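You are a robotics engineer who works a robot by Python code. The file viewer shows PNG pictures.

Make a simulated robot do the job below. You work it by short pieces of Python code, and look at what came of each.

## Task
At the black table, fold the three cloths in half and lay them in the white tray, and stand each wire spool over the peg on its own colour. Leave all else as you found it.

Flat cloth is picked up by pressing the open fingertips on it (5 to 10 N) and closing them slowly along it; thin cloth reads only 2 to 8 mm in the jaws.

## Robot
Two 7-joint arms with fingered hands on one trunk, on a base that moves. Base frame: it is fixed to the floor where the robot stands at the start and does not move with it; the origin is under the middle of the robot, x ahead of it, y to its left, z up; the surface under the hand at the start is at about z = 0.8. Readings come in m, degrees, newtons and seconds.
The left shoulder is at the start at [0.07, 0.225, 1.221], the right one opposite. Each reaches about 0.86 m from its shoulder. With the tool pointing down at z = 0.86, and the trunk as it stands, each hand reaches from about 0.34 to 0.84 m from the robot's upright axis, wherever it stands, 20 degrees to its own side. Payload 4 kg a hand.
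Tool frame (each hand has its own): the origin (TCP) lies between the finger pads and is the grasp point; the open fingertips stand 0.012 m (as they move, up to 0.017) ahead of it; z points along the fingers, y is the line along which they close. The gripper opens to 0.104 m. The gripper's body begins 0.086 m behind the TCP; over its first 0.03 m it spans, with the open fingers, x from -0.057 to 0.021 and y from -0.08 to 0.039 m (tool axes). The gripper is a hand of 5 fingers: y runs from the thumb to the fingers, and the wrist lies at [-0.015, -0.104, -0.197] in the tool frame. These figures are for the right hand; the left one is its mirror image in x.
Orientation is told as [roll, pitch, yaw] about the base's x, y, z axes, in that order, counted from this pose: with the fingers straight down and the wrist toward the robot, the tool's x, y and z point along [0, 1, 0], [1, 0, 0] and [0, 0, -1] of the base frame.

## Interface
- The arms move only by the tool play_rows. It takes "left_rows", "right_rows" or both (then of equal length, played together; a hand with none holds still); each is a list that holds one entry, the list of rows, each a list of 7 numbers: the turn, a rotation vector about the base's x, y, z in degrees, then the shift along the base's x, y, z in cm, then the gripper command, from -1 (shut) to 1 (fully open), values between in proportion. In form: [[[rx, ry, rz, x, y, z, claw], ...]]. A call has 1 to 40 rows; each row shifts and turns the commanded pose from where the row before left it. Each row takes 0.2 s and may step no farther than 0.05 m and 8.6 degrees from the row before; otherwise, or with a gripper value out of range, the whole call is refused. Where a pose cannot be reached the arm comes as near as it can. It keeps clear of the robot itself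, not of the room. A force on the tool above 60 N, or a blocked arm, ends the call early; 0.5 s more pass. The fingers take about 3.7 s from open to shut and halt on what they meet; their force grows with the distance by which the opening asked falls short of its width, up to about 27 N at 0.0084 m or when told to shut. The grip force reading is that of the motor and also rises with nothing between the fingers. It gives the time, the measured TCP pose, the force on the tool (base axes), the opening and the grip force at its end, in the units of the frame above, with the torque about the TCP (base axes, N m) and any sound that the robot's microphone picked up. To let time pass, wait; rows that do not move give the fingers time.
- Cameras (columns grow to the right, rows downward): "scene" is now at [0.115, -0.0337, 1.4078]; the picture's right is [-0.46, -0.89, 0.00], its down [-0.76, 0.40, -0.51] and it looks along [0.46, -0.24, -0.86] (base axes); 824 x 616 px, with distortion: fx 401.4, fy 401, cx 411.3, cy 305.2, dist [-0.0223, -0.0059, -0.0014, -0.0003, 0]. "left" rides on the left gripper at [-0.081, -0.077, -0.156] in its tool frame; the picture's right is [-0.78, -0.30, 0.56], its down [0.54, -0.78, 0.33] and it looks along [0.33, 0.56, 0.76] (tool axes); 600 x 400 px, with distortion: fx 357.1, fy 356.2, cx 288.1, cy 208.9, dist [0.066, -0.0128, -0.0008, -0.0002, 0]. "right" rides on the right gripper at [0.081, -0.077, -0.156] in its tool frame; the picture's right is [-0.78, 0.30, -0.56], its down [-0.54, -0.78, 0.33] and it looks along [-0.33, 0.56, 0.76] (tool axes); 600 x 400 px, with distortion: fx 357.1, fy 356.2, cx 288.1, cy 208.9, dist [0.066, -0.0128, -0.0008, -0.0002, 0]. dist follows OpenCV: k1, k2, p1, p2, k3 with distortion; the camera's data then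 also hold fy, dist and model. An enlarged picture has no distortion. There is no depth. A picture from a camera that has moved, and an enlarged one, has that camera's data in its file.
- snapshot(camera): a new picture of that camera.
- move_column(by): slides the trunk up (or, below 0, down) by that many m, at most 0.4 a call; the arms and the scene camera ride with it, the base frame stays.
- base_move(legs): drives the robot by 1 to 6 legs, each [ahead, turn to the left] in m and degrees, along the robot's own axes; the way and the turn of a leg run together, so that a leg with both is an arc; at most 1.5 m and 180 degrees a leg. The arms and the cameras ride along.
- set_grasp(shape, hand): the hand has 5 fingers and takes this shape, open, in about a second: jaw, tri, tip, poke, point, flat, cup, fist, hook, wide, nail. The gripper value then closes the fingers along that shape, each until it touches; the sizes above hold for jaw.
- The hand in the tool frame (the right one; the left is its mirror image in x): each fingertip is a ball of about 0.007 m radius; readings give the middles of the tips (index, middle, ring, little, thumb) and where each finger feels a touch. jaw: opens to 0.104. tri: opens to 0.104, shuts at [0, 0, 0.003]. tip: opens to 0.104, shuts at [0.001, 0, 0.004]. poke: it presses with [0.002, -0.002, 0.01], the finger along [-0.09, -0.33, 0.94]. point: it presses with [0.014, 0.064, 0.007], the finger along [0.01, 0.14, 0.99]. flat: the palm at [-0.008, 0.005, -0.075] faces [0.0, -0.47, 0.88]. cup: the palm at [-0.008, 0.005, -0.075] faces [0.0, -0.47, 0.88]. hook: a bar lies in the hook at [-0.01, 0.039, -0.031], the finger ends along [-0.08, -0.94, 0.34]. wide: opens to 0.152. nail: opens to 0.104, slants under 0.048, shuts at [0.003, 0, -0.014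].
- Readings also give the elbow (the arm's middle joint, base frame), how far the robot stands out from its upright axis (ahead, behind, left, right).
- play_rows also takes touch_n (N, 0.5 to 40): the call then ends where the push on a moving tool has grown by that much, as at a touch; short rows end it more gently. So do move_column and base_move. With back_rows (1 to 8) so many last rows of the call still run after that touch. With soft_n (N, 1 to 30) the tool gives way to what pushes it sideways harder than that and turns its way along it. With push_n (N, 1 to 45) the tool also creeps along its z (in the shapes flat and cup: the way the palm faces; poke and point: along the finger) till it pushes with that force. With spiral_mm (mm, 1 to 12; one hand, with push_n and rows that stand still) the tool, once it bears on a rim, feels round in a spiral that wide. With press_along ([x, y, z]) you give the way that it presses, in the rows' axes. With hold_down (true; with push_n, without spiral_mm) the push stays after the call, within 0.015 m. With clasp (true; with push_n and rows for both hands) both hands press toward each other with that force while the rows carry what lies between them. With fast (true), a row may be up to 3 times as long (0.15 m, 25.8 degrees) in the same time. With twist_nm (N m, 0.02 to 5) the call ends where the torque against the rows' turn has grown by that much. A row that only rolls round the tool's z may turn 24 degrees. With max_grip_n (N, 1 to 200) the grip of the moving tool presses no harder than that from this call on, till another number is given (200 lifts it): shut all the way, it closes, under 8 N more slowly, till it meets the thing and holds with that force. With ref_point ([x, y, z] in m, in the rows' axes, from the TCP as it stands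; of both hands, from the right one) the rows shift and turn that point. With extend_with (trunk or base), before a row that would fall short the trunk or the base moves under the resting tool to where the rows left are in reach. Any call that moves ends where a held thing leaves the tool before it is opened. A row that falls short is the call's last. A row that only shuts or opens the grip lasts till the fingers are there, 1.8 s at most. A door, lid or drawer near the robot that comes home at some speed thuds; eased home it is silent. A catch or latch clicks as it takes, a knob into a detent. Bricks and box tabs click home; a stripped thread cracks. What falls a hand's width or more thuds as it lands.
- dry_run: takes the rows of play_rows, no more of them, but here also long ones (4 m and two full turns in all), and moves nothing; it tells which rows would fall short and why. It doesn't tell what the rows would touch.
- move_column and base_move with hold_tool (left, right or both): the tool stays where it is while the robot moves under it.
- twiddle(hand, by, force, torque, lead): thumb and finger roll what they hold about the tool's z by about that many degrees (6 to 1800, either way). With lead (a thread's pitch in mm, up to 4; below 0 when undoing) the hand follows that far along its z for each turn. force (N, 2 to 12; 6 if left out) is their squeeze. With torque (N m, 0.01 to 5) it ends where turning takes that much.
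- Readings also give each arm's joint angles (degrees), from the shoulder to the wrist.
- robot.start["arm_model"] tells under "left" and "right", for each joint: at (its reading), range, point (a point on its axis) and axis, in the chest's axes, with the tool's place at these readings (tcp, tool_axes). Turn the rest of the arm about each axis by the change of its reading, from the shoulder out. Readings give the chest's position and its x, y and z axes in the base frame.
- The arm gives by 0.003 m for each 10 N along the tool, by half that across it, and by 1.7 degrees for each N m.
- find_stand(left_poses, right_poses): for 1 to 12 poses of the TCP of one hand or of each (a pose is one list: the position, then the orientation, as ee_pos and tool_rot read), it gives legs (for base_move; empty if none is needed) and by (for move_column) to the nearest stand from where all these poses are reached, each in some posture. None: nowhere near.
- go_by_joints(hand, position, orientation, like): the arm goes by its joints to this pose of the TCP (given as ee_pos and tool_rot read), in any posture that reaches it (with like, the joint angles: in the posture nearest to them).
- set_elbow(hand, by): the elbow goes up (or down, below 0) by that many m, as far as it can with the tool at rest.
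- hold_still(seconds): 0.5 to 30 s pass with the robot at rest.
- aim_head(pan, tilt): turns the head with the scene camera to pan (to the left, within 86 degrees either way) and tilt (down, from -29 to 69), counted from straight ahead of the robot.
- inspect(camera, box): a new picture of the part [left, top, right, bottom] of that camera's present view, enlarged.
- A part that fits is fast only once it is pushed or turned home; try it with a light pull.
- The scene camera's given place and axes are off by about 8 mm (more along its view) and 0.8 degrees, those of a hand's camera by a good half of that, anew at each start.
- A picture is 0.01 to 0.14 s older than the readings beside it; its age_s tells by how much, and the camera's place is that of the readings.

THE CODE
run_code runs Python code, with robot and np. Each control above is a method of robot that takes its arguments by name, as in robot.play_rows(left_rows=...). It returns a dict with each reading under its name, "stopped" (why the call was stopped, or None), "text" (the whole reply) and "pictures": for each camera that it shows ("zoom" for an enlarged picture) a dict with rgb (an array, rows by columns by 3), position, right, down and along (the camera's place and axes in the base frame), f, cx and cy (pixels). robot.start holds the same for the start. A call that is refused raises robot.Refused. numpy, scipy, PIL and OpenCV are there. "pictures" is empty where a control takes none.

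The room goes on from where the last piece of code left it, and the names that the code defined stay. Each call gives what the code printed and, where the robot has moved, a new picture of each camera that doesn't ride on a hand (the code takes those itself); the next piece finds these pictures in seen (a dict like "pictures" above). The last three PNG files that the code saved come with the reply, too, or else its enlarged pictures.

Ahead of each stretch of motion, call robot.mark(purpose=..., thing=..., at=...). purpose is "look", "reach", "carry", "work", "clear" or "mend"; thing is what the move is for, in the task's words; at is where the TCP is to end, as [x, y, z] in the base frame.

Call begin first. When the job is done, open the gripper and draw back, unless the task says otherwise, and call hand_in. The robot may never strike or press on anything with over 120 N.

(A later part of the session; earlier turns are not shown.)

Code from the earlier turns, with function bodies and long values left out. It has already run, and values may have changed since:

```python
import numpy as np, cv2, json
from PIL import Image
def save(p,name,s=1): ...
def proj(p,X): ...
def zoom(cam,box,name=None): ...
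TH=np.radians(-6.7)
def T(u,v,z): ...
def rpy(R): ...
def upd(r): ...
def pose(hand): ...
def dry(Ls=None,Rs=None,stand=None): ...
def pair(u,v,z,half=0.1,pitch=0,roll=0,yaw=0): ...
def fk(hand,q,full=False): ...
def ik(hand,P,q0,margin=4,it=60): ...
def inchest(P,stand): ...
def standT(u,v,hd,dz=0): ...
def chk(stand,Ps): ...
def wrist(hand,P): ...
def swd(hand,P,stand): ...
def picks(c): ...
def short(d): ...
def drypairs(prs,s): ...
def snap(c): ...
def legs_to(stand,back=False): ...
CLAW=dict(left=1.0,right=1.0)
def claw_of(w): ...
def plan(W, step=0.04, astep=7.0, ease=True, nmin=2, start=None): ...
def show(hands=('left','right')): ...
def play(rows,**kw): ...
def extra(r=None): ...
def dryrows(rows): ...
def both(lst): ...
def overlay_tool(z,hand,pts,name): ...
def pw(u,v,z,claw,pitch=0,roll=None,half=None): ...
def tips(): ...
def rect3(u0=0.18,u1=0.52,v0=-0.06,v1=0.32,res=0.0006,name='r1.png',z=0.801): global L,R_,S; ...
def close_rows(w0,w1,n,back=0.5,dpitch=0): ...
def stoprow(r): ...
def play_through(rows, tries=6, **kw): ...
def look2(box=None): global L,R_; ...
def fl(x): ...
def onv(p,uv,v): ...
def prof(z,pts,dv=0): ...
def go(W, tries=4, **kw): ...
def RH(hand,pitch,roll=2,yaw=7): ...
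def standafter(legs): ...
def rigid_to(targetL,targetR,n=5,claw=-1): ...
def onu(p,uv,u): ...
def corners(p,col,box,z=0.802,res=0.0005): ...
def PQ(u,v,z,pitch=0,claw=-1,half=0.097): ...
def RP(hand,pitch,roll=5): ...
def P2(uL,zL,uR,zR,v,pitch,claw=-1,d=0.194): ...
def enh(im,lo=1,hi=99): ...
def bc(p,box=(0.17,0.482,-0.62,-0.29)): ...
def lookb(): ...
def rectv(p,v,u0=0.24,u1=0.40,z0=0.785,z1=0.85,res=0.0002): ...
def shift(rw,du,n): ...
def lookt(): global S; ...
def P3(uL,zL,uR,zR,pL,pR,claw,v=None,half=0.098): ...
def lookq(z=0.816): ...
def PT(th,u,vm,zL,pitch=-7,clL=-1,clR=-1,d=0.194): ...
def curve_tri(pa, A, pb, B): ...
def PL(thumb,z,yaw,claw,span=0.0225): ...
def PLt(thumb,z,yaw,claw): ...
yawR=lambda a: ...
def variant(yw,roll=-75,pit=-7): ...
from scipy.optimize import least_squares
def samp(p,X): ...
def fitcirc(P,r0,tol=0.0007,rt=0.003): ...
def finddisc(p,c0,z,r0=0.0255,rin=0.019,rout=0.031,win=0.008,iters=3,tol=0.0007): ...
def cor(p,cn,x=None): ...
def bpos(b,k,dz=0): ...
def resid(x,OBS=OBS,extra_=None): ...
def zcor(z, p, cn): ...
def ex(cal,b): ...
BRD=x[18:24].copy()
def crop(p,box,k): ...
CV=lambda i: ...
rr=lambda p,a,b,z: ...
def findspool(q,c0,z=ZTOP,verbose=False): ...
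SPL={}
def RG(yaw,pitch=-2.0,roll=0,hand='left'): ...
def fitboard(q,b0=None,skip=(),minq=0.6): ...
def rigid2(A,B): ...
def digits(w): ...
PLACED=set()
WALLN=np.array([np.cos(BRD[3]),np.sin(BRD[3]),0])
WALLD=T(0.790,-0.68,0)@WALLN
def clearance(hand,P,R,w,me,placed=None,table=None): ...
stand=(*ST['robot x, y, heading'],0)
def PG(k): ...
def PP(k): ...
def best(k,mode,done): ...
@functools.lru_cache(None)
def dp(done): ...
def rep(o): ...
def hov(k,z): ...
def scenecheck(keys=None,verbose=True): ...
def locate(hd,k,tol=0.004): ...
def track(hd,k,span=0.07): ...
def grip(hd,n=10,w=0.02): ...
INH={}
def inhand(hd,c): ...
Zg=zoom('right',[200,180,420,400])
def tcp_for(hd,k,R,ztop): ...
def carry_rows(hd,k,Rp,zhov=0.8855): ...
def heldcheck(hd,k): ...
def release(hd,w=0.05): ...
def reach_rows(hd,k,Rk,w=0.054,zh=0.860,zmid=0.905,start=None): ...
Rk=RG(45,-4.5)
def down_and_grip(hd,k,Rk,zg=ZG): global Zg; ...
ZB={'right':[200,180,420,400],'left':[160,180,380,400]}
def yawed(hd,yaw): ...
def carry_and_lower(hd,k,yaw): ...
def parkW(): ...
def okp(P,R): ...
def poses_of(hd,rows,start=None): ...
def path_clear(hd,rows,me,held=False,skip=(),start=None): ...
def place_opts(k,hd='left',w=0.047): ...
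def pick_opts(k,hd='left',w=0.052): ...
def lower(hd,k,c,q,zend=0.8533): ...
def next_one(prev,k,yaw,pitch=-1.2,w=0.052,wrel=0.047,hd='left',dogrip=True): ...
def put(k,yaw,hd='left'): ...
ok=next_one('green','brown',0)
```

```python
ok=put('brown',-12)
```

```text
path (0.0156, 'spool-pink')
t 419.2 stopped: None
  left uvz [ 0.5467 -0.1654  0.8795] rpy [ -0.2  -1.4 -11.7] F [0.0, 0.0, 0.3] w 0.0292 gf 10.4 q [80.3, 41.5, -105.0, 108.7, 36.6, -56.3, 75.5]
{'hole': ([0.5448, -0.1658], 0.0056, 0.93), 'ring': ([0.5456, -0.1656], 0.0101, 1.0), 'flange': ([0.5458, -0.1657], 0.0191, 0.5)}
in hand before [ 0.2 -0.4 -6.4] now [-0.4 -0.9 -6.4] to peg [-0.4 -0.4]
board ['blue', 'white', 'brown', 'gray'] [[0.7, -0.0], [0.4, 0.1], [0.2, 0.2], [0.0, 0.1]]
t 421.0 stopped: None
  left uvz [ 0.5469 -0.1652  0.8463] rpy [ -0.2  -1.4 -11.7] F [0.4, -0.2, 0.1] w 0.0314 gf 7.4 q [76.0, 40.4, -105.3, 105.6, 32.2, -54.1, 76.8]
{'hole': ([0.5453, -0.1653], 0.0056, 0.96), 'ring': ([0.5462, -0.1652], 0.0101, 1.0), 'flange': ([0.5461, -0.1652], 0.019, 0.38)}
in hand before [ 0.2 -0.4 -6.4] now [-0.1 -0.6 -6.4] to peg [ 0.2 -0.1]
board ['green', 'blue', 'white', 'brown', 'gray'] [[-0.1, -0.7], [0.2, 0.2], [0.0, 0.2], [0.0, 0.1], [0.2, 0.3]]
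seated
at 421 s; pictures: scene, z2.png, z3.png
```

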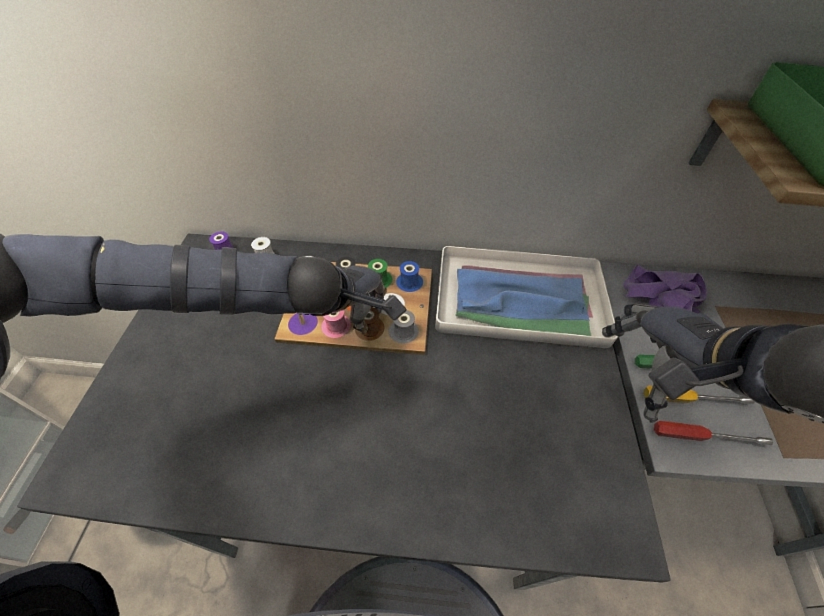

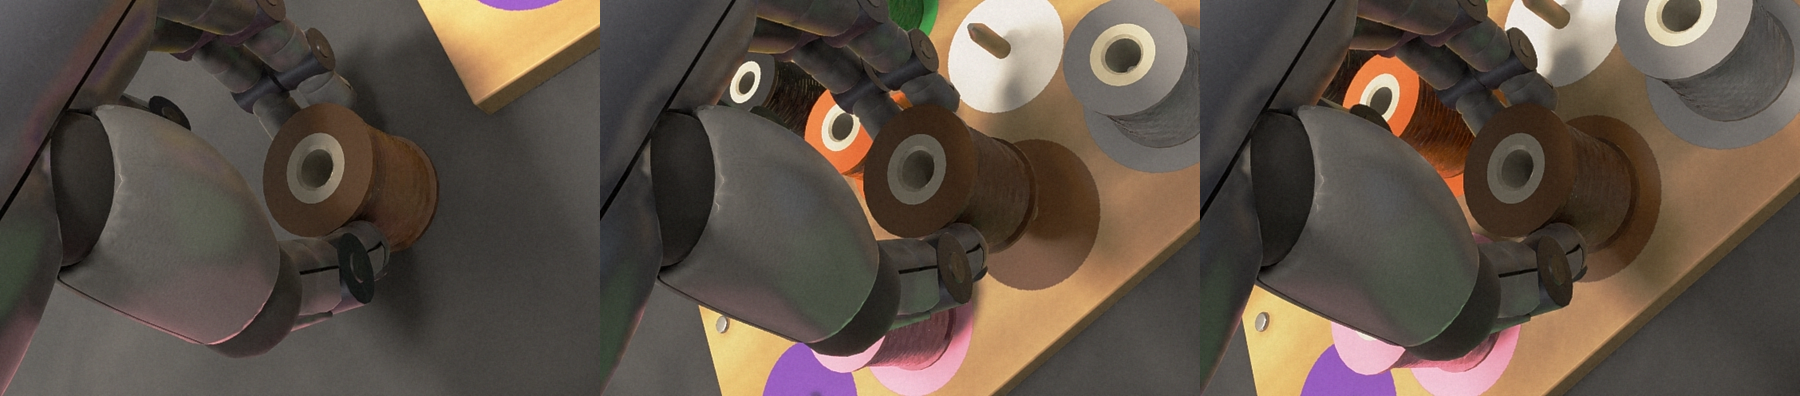

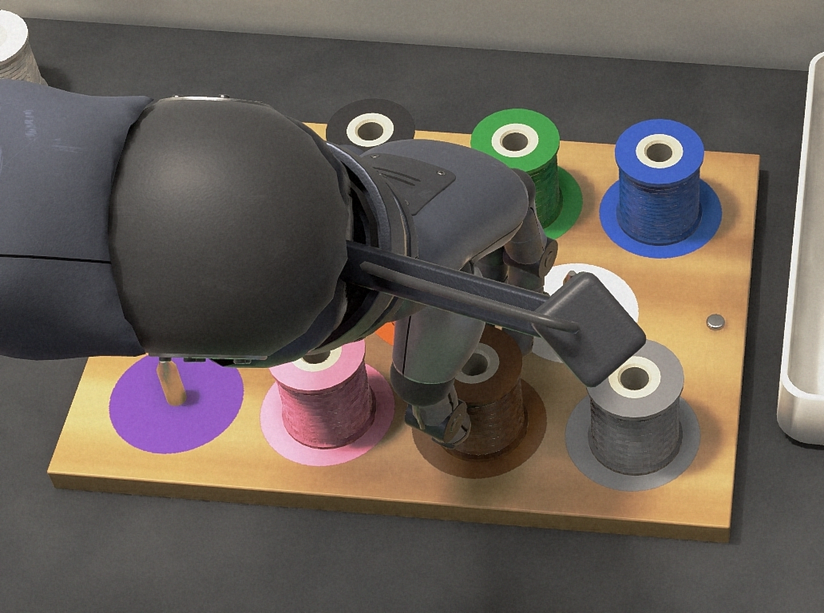

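```python
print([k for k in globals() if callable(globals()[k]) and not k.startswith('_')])
print(WALLN,WALLD,[(k,round(float(WALLD-np.r_[SPL[k][:2],0.83]@WALLN),4)) for k in('white','purple','red')])
for k in('white','purple'):
    res=[]
    for y in(40,45,50,55,60,65,70):
        for pit in(-1.2,-4):
            for ro in(-8,-5,0,5,8):
                R=RG(y,pit,ro);c=clearance('left',PG(k),R,0.049,k,placed=set(),table=[] if k=='purple' else ['purple'])
                res.append((round(c[0]*1000,1),y,pit,ro,c[1],round(float(swd('left',(PG(k),R),stand)),3)))
    res.sort(reverse=True);print(k,res[:14]);print([x for x in res if x[3]==0][:6])
```

```text
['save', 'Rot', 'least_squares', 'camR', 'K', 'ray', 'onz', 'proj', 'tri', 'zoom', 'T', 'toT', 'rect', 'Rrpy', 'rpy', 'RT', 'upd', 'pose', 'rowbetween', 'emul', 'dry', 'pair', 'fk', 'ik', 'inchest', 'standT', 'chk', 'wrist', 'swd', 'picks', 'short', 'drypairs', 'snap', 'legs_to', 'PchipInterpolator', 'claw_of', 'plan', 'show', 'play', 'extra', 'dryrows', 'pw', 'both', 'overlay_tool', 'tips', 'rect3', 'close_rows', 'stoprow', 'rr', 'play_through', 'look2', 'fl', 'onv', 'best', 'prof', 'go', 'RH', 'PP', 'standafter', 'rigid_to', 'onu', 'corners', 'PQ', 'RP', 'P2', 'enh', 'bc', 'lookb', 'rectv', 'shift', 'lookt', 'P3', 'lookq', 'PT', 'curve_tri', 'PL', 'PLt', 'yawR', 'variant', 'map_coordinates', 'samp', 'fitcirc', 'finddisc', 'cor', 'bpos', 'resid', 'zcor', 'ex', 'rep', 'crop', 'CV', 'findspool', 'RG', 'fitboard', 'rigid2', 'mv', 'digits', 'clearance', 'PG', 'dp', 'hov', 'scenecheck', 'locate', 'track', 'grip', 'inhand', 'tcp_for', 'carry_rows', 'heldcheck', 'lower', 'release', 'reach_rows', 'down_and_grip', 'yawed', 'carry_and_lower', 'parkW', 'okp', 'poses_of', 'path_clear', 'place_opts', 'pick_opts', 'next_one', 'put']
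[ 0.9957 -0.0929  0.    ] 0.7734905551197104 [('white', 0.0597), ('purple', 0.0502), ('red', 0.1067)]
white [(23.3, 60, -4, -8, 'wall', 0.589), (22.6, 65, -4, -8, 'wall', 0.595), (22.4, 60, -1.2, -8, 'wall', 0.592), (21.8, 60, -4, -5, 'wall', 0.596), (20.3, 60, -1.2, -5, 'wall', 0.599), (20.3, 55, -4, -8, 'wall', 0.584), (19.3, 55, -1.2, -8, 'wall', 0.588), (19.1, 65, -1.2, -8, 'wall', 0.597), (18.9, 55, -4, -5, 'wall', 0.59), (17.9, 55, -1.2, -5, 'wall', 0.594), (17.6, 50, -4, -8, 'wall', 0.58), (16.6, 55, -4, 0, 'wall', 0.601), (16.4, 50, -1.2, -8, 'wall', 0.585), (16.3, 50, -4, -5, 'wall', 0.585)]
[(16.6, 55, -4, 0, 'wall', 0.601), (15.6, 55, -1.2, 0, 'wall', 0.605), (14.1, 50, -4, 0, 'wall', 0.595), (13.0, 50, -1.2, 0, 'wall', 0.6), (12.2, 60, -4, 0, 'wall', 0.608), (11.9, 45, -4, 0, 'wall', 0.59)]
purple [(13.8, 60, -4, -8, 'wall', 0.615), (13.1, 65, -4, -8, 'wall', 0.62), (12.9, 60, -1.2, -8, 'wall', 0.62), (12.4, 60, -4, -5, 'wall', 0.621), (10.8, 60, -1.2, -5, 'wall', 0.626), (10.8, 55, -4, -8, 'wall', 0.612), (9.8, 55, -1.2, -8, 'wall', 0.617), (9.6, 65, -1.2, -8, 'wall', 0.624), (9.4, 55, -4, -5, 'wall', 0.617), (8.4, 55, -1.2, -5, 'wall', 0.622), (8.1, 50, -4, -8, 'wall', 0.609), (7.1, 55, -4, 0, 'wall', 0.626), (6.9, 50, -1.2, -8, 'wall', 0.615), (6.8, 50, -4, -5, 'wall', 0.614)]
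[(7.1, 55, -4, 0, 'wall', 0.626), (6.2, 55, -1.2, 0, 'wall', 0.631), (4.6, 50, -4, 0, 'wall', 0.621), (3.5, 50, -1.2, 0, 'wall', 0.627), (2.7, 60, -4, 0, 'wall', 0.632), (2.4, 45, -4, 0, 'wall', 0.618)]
at 421 s; pictures: none, as the robot has not moved
```

```python
def next_one(prev,k,yaw,pitch=-1.2,w=0.052,wrel=0.047,hd='left',dogrip=True,roll=0):
    global Rk
    Rk=RG(yaw,pitch,roll);PLACED.add(prev);c0=CLAW[hd];CLAW[hd]=claw_of(wrel)
    rows=reach_rows(hd,k,Rk,w);CLAW[hd]=c0
    pc=path_clear(hd,rows,prev);d=dryrows({hd:rows[hd]+[[0,0,0,0,0,-1.3,claw_of(w)]]*2});print('path',pc,'pick',clearance(hd,PG(k),Rk,w,k),d)
    wl=min(float(wallclear(hd,p,R,ww)) for p,R,ww in poses_of(hd,rows));print('wall on the way',round(wl,4))
    if pc[0]<0.002 or wl<0.007 or 'every row is in reach' not in d: PLACED.discard(prev);return False
    robot.mark(purpose='clear',thing=prev+' wire spool',at=[float(x) for x in pose(hd)[0]+[0,0,0.03]])
    r=release(hd,wrel);show((hd,))
    robot.mark(purpose='reach',thing=k+' wire spool',at=[float(x) for x in PG(k)])
    r=play(reach_rows(hd,k,Rk,w));show((hd,))
    o=scenecheck(list(SPL));c=locate(hd,k);save(snap(hd),'l.png',1.5);zoom('scene',[265,235,445,370],'z3.png')
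    if r['stopped'] or c is None or np.linalg.norm(c-SPL[k])>0.003: return False
    SPL[k]=c
    if not dogrip: return True
    ok=down_and_grip(hd,k,Rk);save(Zg,'z2.png');return ok
def wallclear(hd,P,R,w):
    d=digits(w);C=P+d[:,:3]@R.T;s=1 if hd=='right' else -1
    E=np.array([(0.081*s,-0.077,-0.156,0.024),(0.012*s,0.035,-0.074,0.012),(-0.045*s,0.028,-0.07,0.013)])
    return (WALLD-np.vstack([C,P+E[:,:3]@R.T])@WALLN-np.r_[d[:,3],E[:,3]]).min()
ok=next_one('brown','white',53,pitch=-1.8,roll=-2,w=0.05,dogrip=False);print(ok)
zoom('scene',[170,150,350,285],'z2.png')
```

```text
path (0.0111, 'orange*') pick (0.015438510531403946, 'wall') {'every row is in reach': ''}
wall on the way 0.0154
t 422.5 stopped: None
  left uvz [ 0.5469 -0.1651  0.8466] rpy [ -0.2  -1.4 -11.7] F [0.4, -0.2, 0.5] w 0.0476 gf 0.0 q [76.0, 40.4, -105.2, 105.6, 32.2, -54.1, 76.8]
t 425.6 stopped: None
  left uvz [0.7114 0.0911 0.8599] rpy [-1.9 -1.3 52.6] F [-1.1, -0.8, 2.3] w 0.0493 gf 0.1 q [76.4, 33.3, -96.8, 53.7, 48.4, -63.8, 89.5]
brown [-2.  -1.1]; green [-1.9 -0.1]; yellow [-1.8 -1.7]; orange [-1.8 -0.9]; pink [-1.4 -1.5]; gray [-2.1 -1.5]; red [-1.  -0.7]; purple [-1.4 -0.9]; white [-0.8 -0.9]; blue [-2.3  0.3]; black [-1.8  0.4]; 
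{'hole': ([0.7115, 0.0925], 0.0055, 0.87), 'ring': ([0.7116, 0.0928], 0.01, 0.86), 'flange': ([0.7115, 0.0927], 0.0192, 0.77)}
white offset mm [-0.  1.]
True
at 426 s; pictures: scene, l.png, z3.png, z2.png
```

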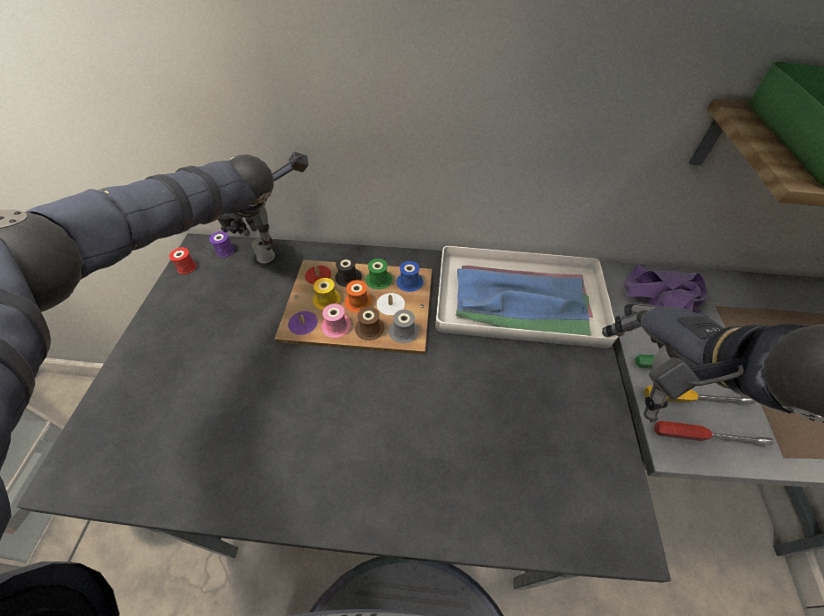

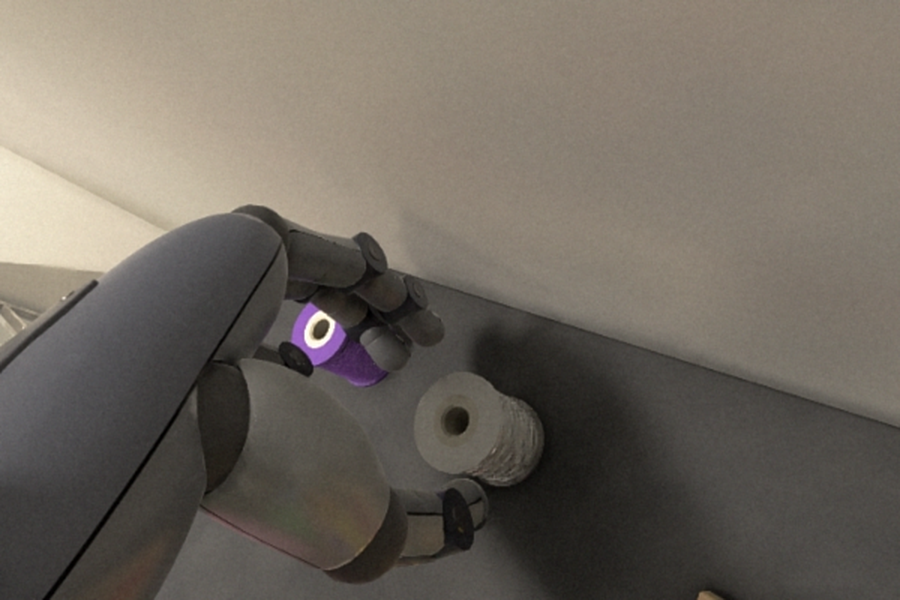

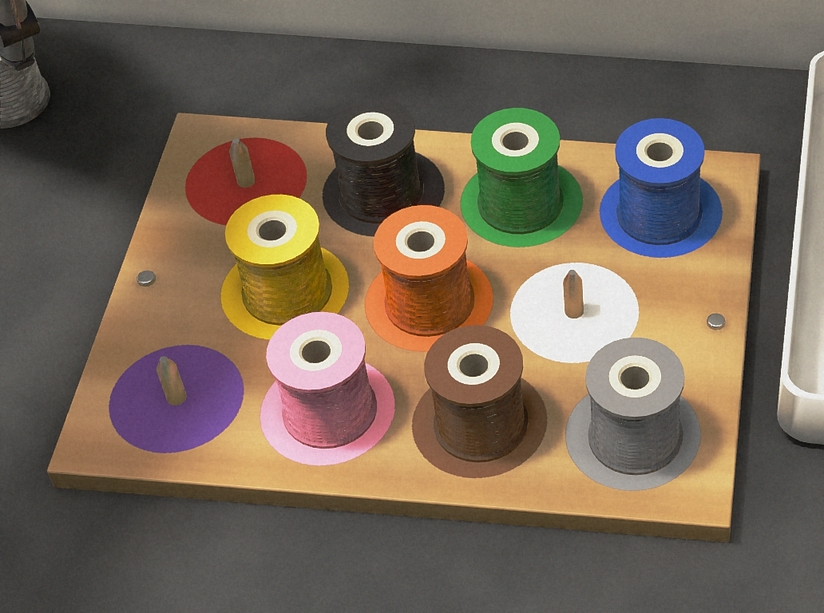

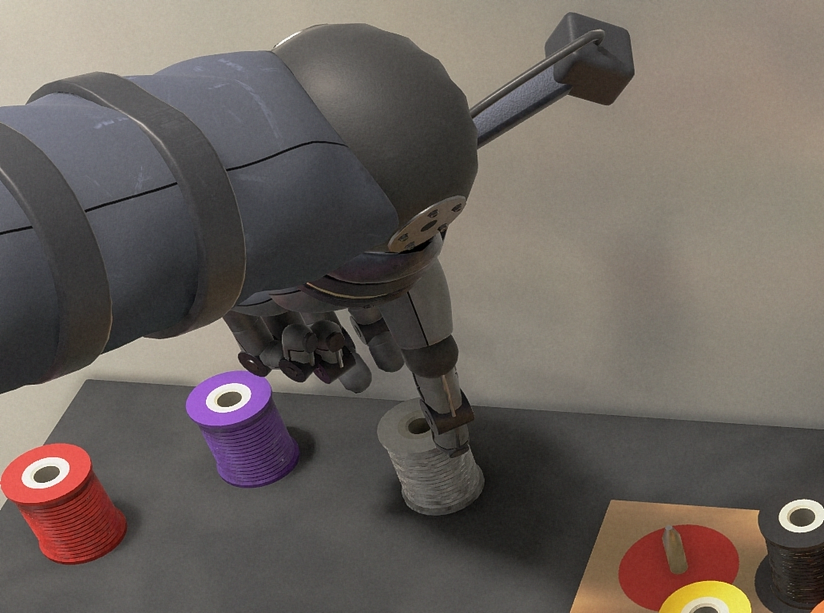

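```python
ok=down_and_grip('left','white',Rk);save(Zg,'z2.png');print(ok)
def place_opts2(k,w=0.045,hd='left'):
    out=[]
    for y in np.arange(-6,16,2):
        R=yawed(hd,y);c=clearance(hd,tcp_for(hd,k,R,0.8535),R,w,k);out.append((int(y),round(c[0]*1000,1),c[1]))
    return out
print(place_opts2('white'))
```

```text
t 427.1 stopped: None
  left uvz [0.7115 0.0938 0.8349] rpy [-1.9 -2.1 53.1] F [-0.2, 0.2, 1.6] w 0.0493 gf 0.1 q [74.6, 31.4, -99.1, 50.2, 48.0, -60.7, 91.7]
{'hole': ([0.7114, 0.0928], 0.0053, 0.86), 'ring': ([0.7113, 0.0934], 0.01, 0.91), 'flange': ([0.7113, 0.0933], 0.0193, 0.54)}
white offset mm [-0.3  0.6]
t 428.2 stopped: None
  left uvz [0.7117 0.0937 0.8345] rpy [-1.9 -2.1 53.2] F [0.0, 0.3, 1.5] w 0.0329 gf 6.7 q [74.6, 31.3, -99.1, 50.0, 48.0, -60.6, 91.6]
[[-0.0081, 0.0225, 0.0035], [0.0096, 0.0233, 0.0025]] [0.0001, -0.0238, 0.0033] [[-0.007, 0.0181, 0.0038], [0.0071, 0.0172, 0.0033], None, None, [-0.0017, -0.0179, 0.0027]]
{'hole': ([0.7134, 0.0954], 0.0054, 0.96), 'ring': ([0.7133, 0.0961], 0.01, 0.79), 'flange': ([0.7133, 0.096], 0.0191, 0.63)}
white offset mm [2.1 3. ]
in hand mm [-0.1  3.1 -6.1]
True
[(-6, -0.8, 'brown*'), (-4, 0.4, 'brown*'), (-2, 1.6, 'brown*'), (0, 3.0, 'brown*'), (2, 4.0, 'gray*'), (4, 2.6, 'gray*'), (6, 1.3, 'gray*'), (8, 0.1, 'gray*'), (10, -1.1, 'gray*'), (12, -2.1, 'gray*'), (14, -3.0, 'gray*')]
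at 428 s; pictures: scene, z2.png
```

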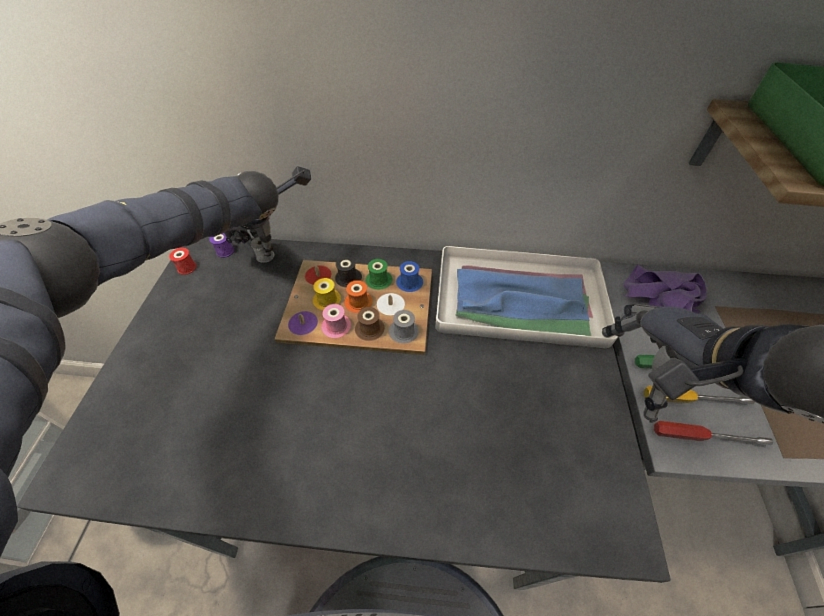

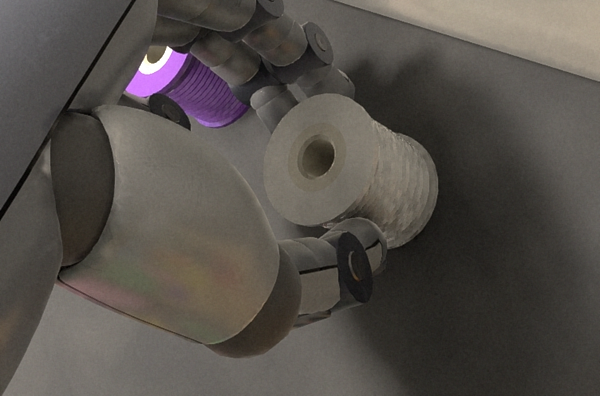

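```python
def circ3(c,ax,r,n=120):
    ax=ax/np.linalg.norm(ax);a=np.cross(ax,[1,0,0]);a/=np.linalg.norm(a);b=np.cross(ax,a);t=np.linspace(0,2*np.pi,n,endpoint=False)
    return c+r*(np.outer(np.cos(t),a)+np.outer(np.sin(t),b))
def ovl(z,c,ax,s=2):
    im=np.asarray(z['rgb']).astype(float);lo,hi=np.percentile(im,[1,97]);im=np.clip((im-lo)/(hi-lo),0,1)**0.8*255
    im=cv2.resize(im.astype(np.uint8),None,fx=s,fy=s,interpolation=cv2.INTER_CUBIC)
    for cc,r,col in((c,0.019,(255,0,0)),(c,0.0101,(255,0,0)),(c-ax*0.04,0.019,(0,255,0)),(c-ax*0.038,0.019,(0,160,255))):
        for x,y in np.array(proj(z,circ3(cc,ax,r,72))): cv2.circle(im,(int(round((x+0.5)*s-0.5)),int(round((y+0.5)*s-0.5))),1,col,-1)
    return im
pl=snap('left');zl=zcor(zoom('left',[245,220,335,320]),pl,'left')
ps=snap('scene');zs=zcor(zoom('scene',[235,225,295,275]),ps,'scene')
c0=SPL['white'];up=np.array([0,0,1.0])
a=ovl(zl,c0,up);b=ovl(zs,c0+np.array([-0.0008,-0.0009,0]),up,1)
Image.fromarray(a).save('z1.png');Image.fromarray(b).save('z2.png');print(a.shape,b.shape)
```

```text
(792, 1200, 3) (613, 824, 3)
at 428 s; pictures: z1.png, z2.png
```

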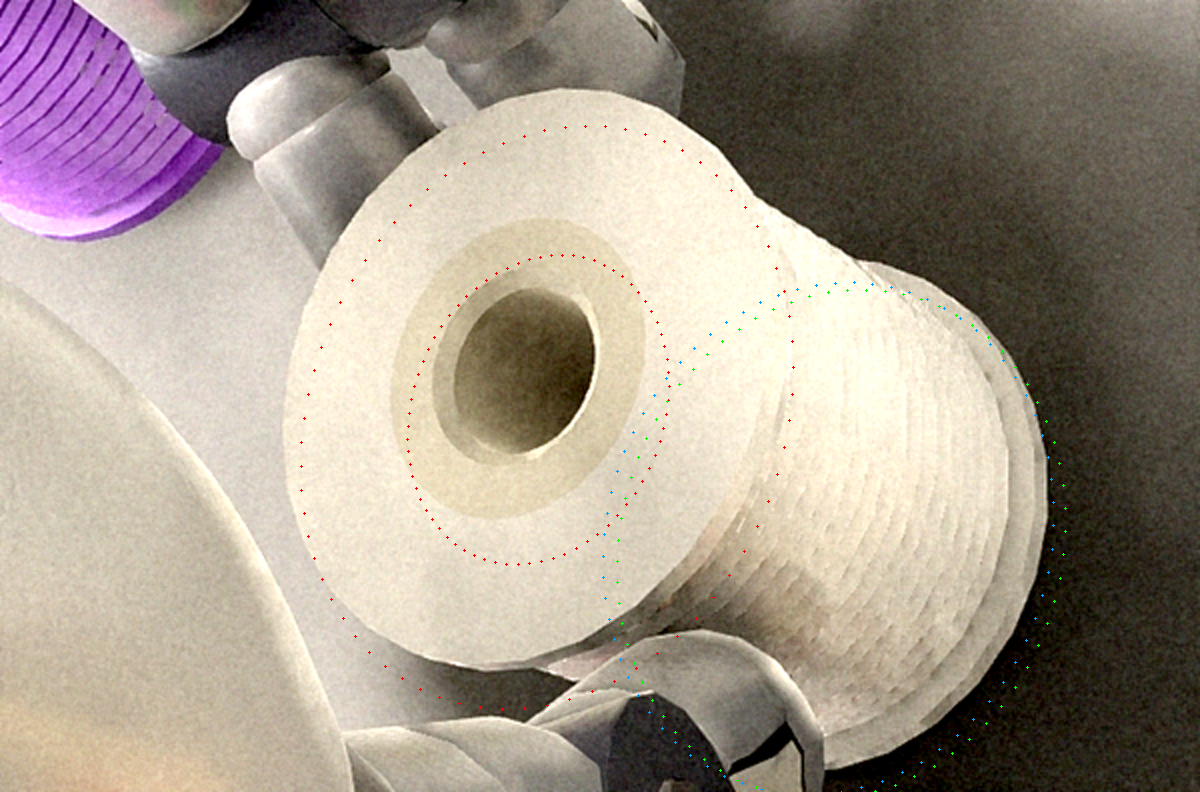

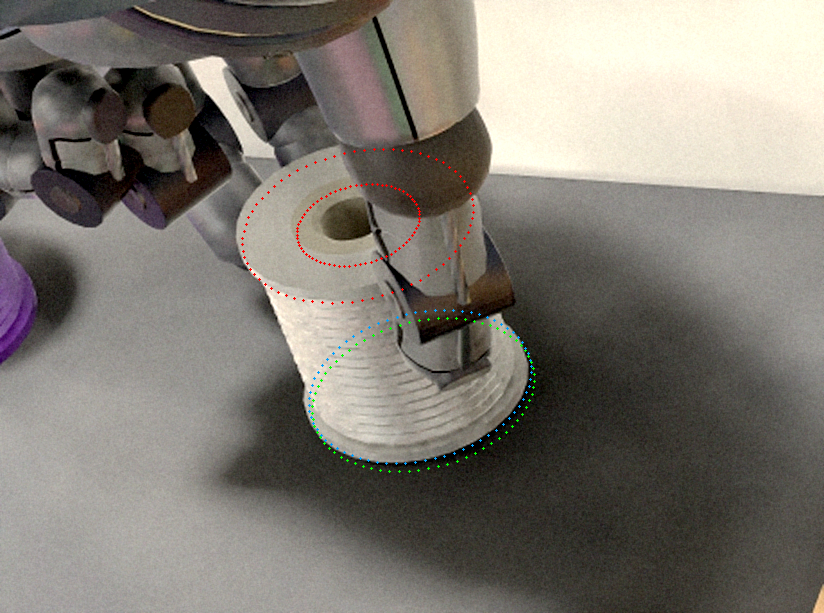

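```python
def curve_d(z,C,pts,signed=False):
    Q=np.array(proj(z,C));cen=Q.mean(0);out=[]
    for p in pts:
        i=np.argmin(np.linalg.norm(Q-p,axis=1));t=Q[(i+1)%len(Q)]-Q[i-1];n=np.array([t[1],-t[0]]);n/=np.linalg.norm(n)
        if n@(Q[i]-cen)<0:n=-n
        out.append(n@(p-Q[i]))
    return np.array(out)
h=lambda L:(np.array(L,float)+0.5)/2-0.5
topL=h([(285,410),(295,330),(320,267),(380,185),(440,130),(500,102),(570,89),(620,95),(683,120),(300,520),(340,600),(400,648),(480,669)])
ringL=h([(391,400),(420,300),(480,240),(550,218),(610,245),(645,330),(620,430),(560,495),(490,518),(420,485)])
botL=h([(1047,480),(1040,420),(1020,370),(990,330),(1035,565),(1000,640),(960,695),(900,745),(840,767),(930,283),(880,263)])
botS=np.array([(305,410),(325,442),(360,458),(400,463),(450,455),(490,435),(520,403),(529,372)],float)
topS=np.array([(237,235),(245,207),(270,180),(310,157),(243,262)],float)
def res(x):
    c=c0+x[:3]/1000;ax=np.array([x[3]/57.3,x[4]/57.3,1]);ax/=np.linalg.norm(ax);o=np.array([x[5],x[6],0])/1000
    env=lambda z,cs,pts:np.min([curve_d(z,circ3(cc,ax,0.0191,360),pts) for cc in cs],0)
    return np.r_[env(zl,[c,c-ax*0.002],topL),curve_d(zl,circ3(c,ax,0.0101,360),ringL),env(zl,[c-ax*0.04,c-ax*0.038],botL),
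      env(zs,[c+o-ax*0.04,c+o-ax*0.038],botS)*0.7,env(zs,[c+o,c+o-ax*0.002],topS)*0.7,(x[5]+0.8)/0.3,(x[6]+1.3)/0.3]
s=least_squares(res,np.array([1,2,0,0,0,-0.8,-1.0]),diff_step=None,x_scale=1,loss='soft_l1');print(s.x.round(2),np.abs(s.fun).mean().round(2))
cW=c0+s.x[:3]/1000;axW=np.array([s.x[3]/57.3,s.x[4]/57.3,1]);axW/=np.linalg.norm(axW)
p,R=pose('left');print('top in tool',(R.T@(cW-p)*1000).round(1),'bottom in tool',(R.T@(cW-0.04*axW-p)*1000).round(1),'axis in tool',(R.T@axW).round(3),'vertical in tool',(R.T@up).round(3))
Image.fromarray(ovl(zl,cW,axW)).save('z1.png')
```

```text
[ 1.99  2.77  0.05  0.86  0.89 -0.82 -2.16] 0.84
top in tool [-0.2  2.9 -6.1] bottom in tool [ 1.2  0.5 33.8] axis in tool [-0.033  0.058 -0.998] vertical in tool [-0.033  0.037 -0.999]
at 428 s; pictures: z1.png
```

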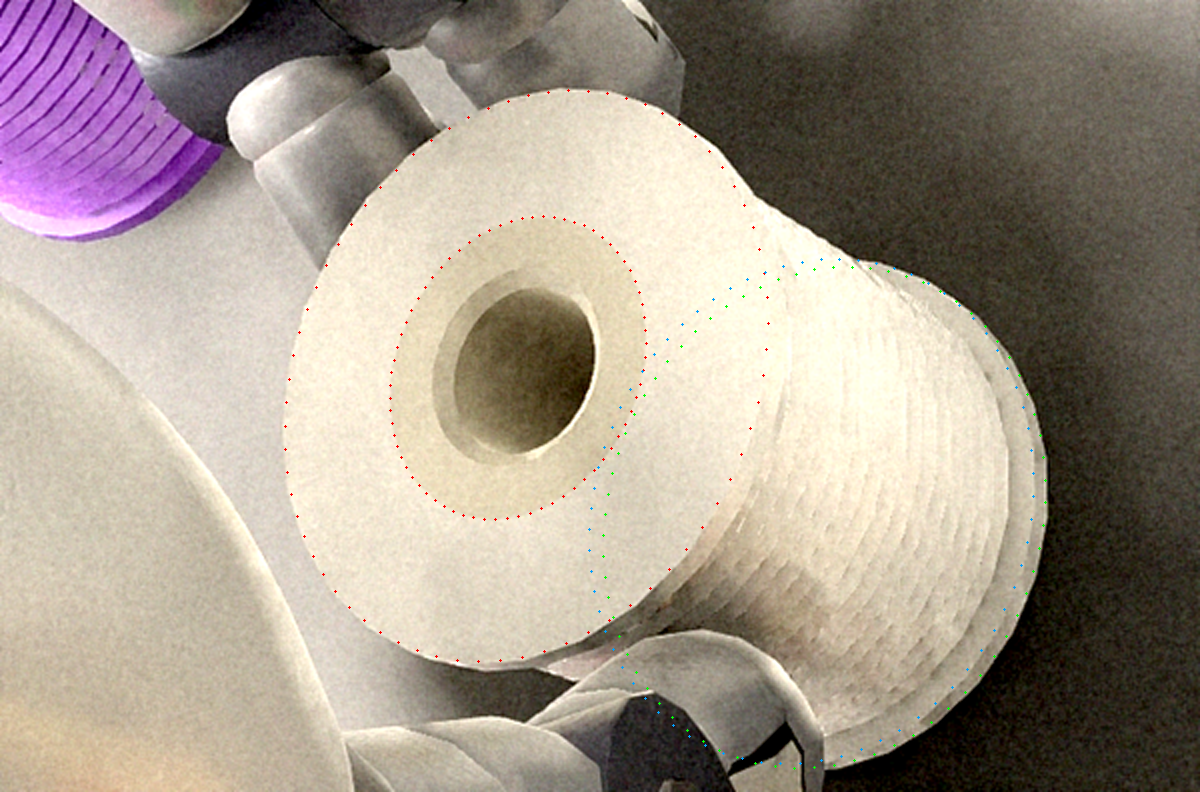

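```python
INH['left']=(np.array([-0.0001,0.0017,-0.0061]),INH['left'][1])
rows,E=carry_rows('left','white',yawed('left',1.5));print(min(float(wallclear('left',p,R,0.033)) for p,R,ww in poses_of('left',rows)))
ok=put('white',1.5)
```

```text
0.019268336064413867
path (0.0155, 'spool-orange')
t 431.6 stopped: None
  left uvz [ 0.6055 -0.195   0.8795] rpy [-1.9 -2.2  1.4] F [0.0, -0.3, 1.4] w 0.0322 gf 6.8 q [79.3, 30.5, -101.9, 95.1, 38.2, -61.9, 84.2]
{'hole': ([0.6052, -0.1966], 0.0055, 1.0), 'ring': ([0.606, -0.1962], 0.01, 0.74), 'flange': ([0.6059, -0.1962], 0.0192, 0.49)}
in hand before [-0.1  1.7 -6.1] now [-1.4  0.7 -6.1] to peg [-0.9 -1.4]
board ['blue', 'white'] [[0.5, 0.1], [0.2, 0.2]]
NOT seated
at 432 s; pictures: scene, z2.png, z3.png
```

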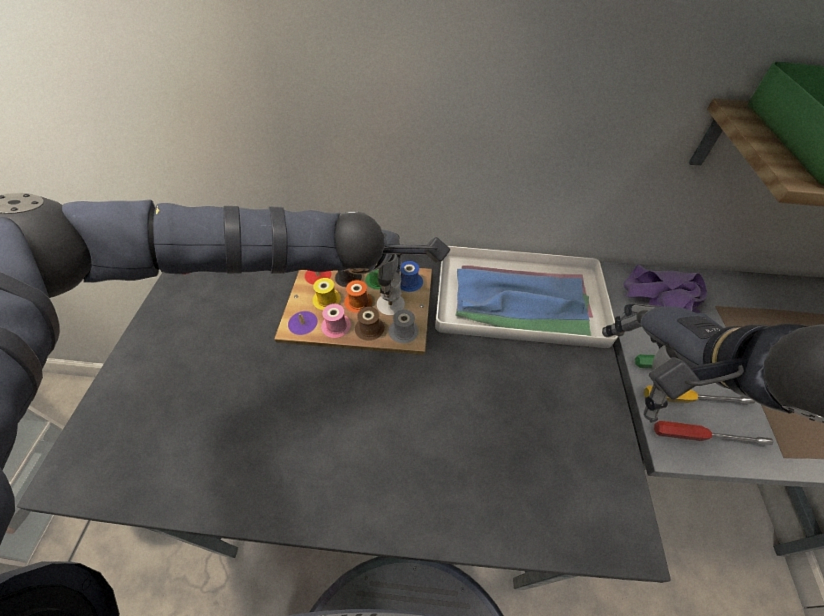

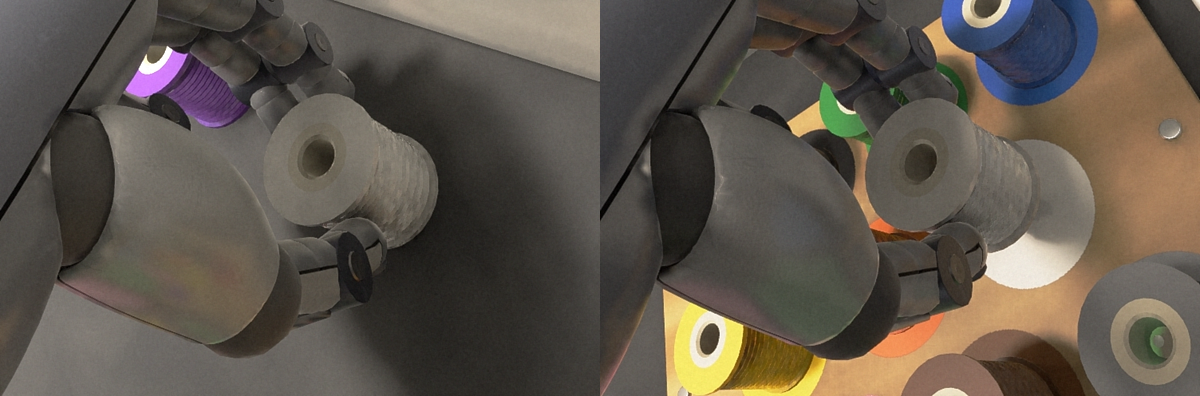

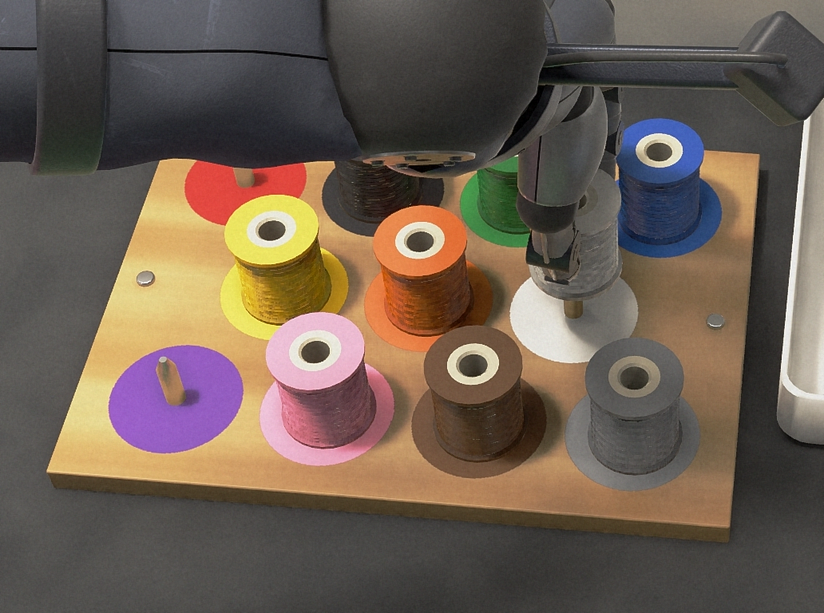

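```python
p,R=pose('left');c,q=heldcheck('left','white')
pl=snap('left');zl=zcor(zoom('left',[245,220,335,320]),pl,'left')
ps=snap('scene');zs=zcor(zoom('scene',[360,270,420,320]),ps,'scene')
Image.fromarray(ovl(zl,c,up)).save('z1.png');Image.fromarray(ovl(zs,c+T(-0.0015,-0.001,0),up,1)).save('z2.png')
```

```text
{'hole': ([0.6052, -0.1966], 0.0055, 1.0), 'ring': ([0.606, -0.1961], 0.01, 0.82), 'flange': ([0.6059, -0.1962], 0.0192, 0.49)}
in hand before [-0.1  1.7 -6.1] now [-1.4  0.7 -6.1] to peg [-0.9 -1.4]
board ['blue', 'white'] [[0.6, 0.1], [0.2, 0.2]]
at 432 s; pictures: z1.png, z2.png
```

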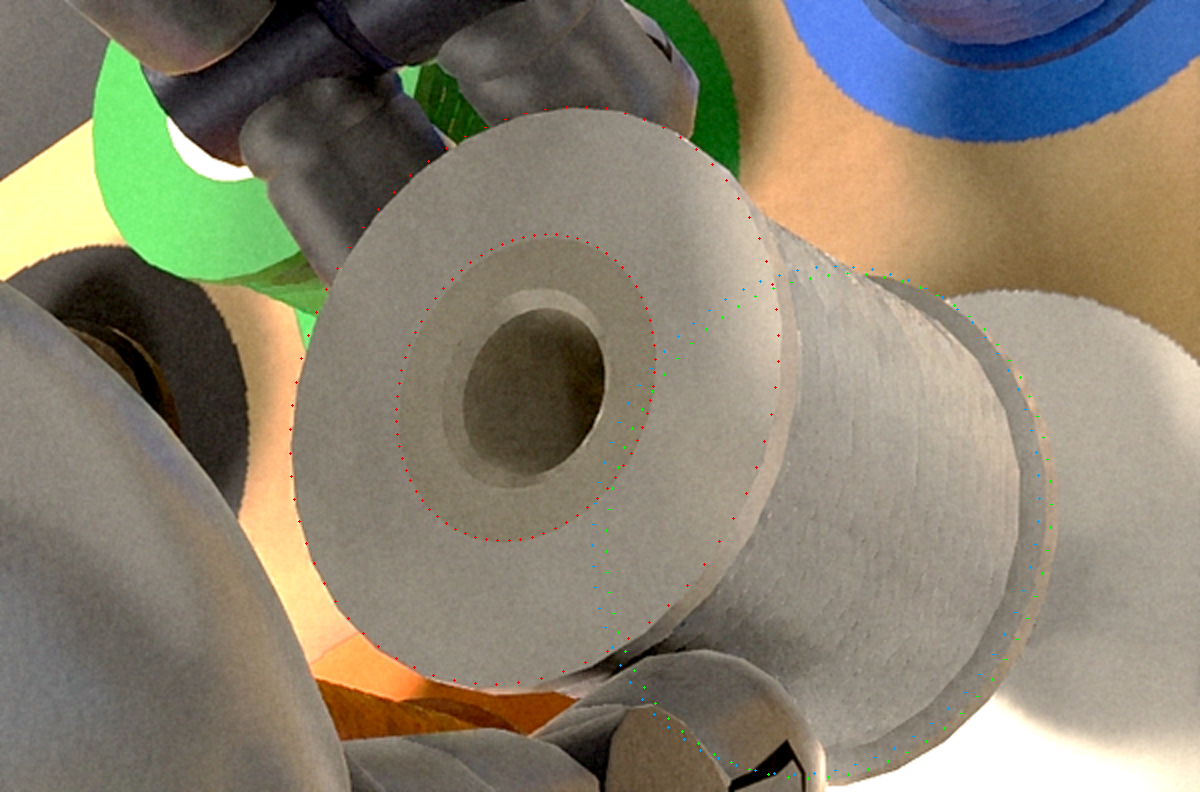

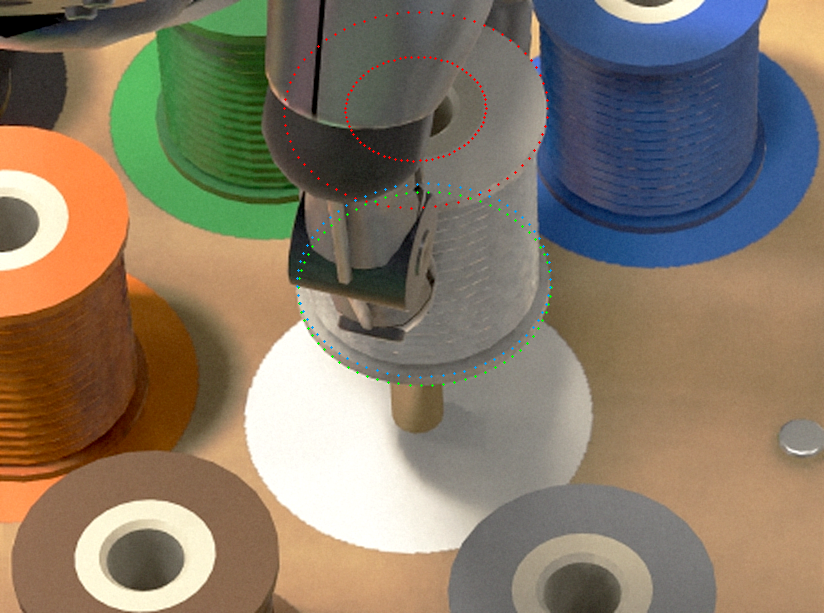

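```python
inhand('left',c);o=place_opts2('white');print(o)
ys=np.arange(0,6.1,0.5);cl_=[clearance('left',tcp_for('left','white',yawed('left',y),0.8535),yawed('left',y),0.045,'white')[0] for y in ys];yb=ys[int(np.argmax(cl_))];print(yb,max(cl_))
dy=yb-(rpy(pose('left')[1])[2]-np.degrees(TH))
ks,A,B=fitboard(q,minq=0.45);db=np.median(B-A,0);d=0.8*(bpos(BRD,'white')[:2]+db-c[:2]);zs_=np.array([0.12,0.18,0.2,0.2,0.19,0.11])*(0.8533-c[2])
rows=[[0,0,float(dy*(i==0)),float(d[0]*100*(i==0)),float(d[1]*100*(i==0)),float(z*100),CLAW['left']] for i,z in enumerate(zs_)]
r=play({'left':rows},touch_n=7);show(('left',));c,q=heldcheck('left','white');print(c)
zoom('left',ZB['left'],'z2.png');zoom('scene',[265,235,445,370],'z3.png')
print(pick_opts('red'))
```

```text
[(-6, -0.4, 'brown*'), (-4, 0.6, 'brown*'), (-2, 1.7, 'brown*'), (0, 2.9, 'brown*'), (2, 4.1, 'brown*'), (4, 4.3, 'green*'), (6, 3.4, 'gray*'), (8, 2.2, 'gray*'), (10, 1.1, 'gray*'), (12, 0.0, 'gray*'), (14, -1.0, 'gray*')]
3.0 0.004531235944319223
t 433.5 stopped: None
  left uvz [ 0.6063 -0.1935  0.8469] rpy [-1.9 -2.2  2.9] F [0.3, 0.6, 0.4] w 0.0322 gf 7.1 q [76.3, 29.0, -103.4, 91.8, 34.8, -60.2, 87.3]
{'hole': ([0.6061, -0.1949], 0.0055, 1.0), 'ring': ([0.6069, -0.1945], 0.01, 0.81), 'flange': ([0.6068, -0.1945], 0.0192, 0.6)}
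in hand before [-1.4  0.7 -6.1] now [-1.2  0.7 -6.1] to peg [0.2 0.2]
board ['blue', 'white'] [[0.7, 0.3], [0.2, 0.4]]
[ 0.58   -0.264   0.8531]
[(-30, 15.2), (-20, 17.3), (-10, 21.4), (0, 27.0), (10, 33.6), (20, 40.5), (30, 46.9), (40, 53.0), (50, 58.9), (60, 53.8)]
at 434 s; pictures: scene, z2.png, z3.png
```

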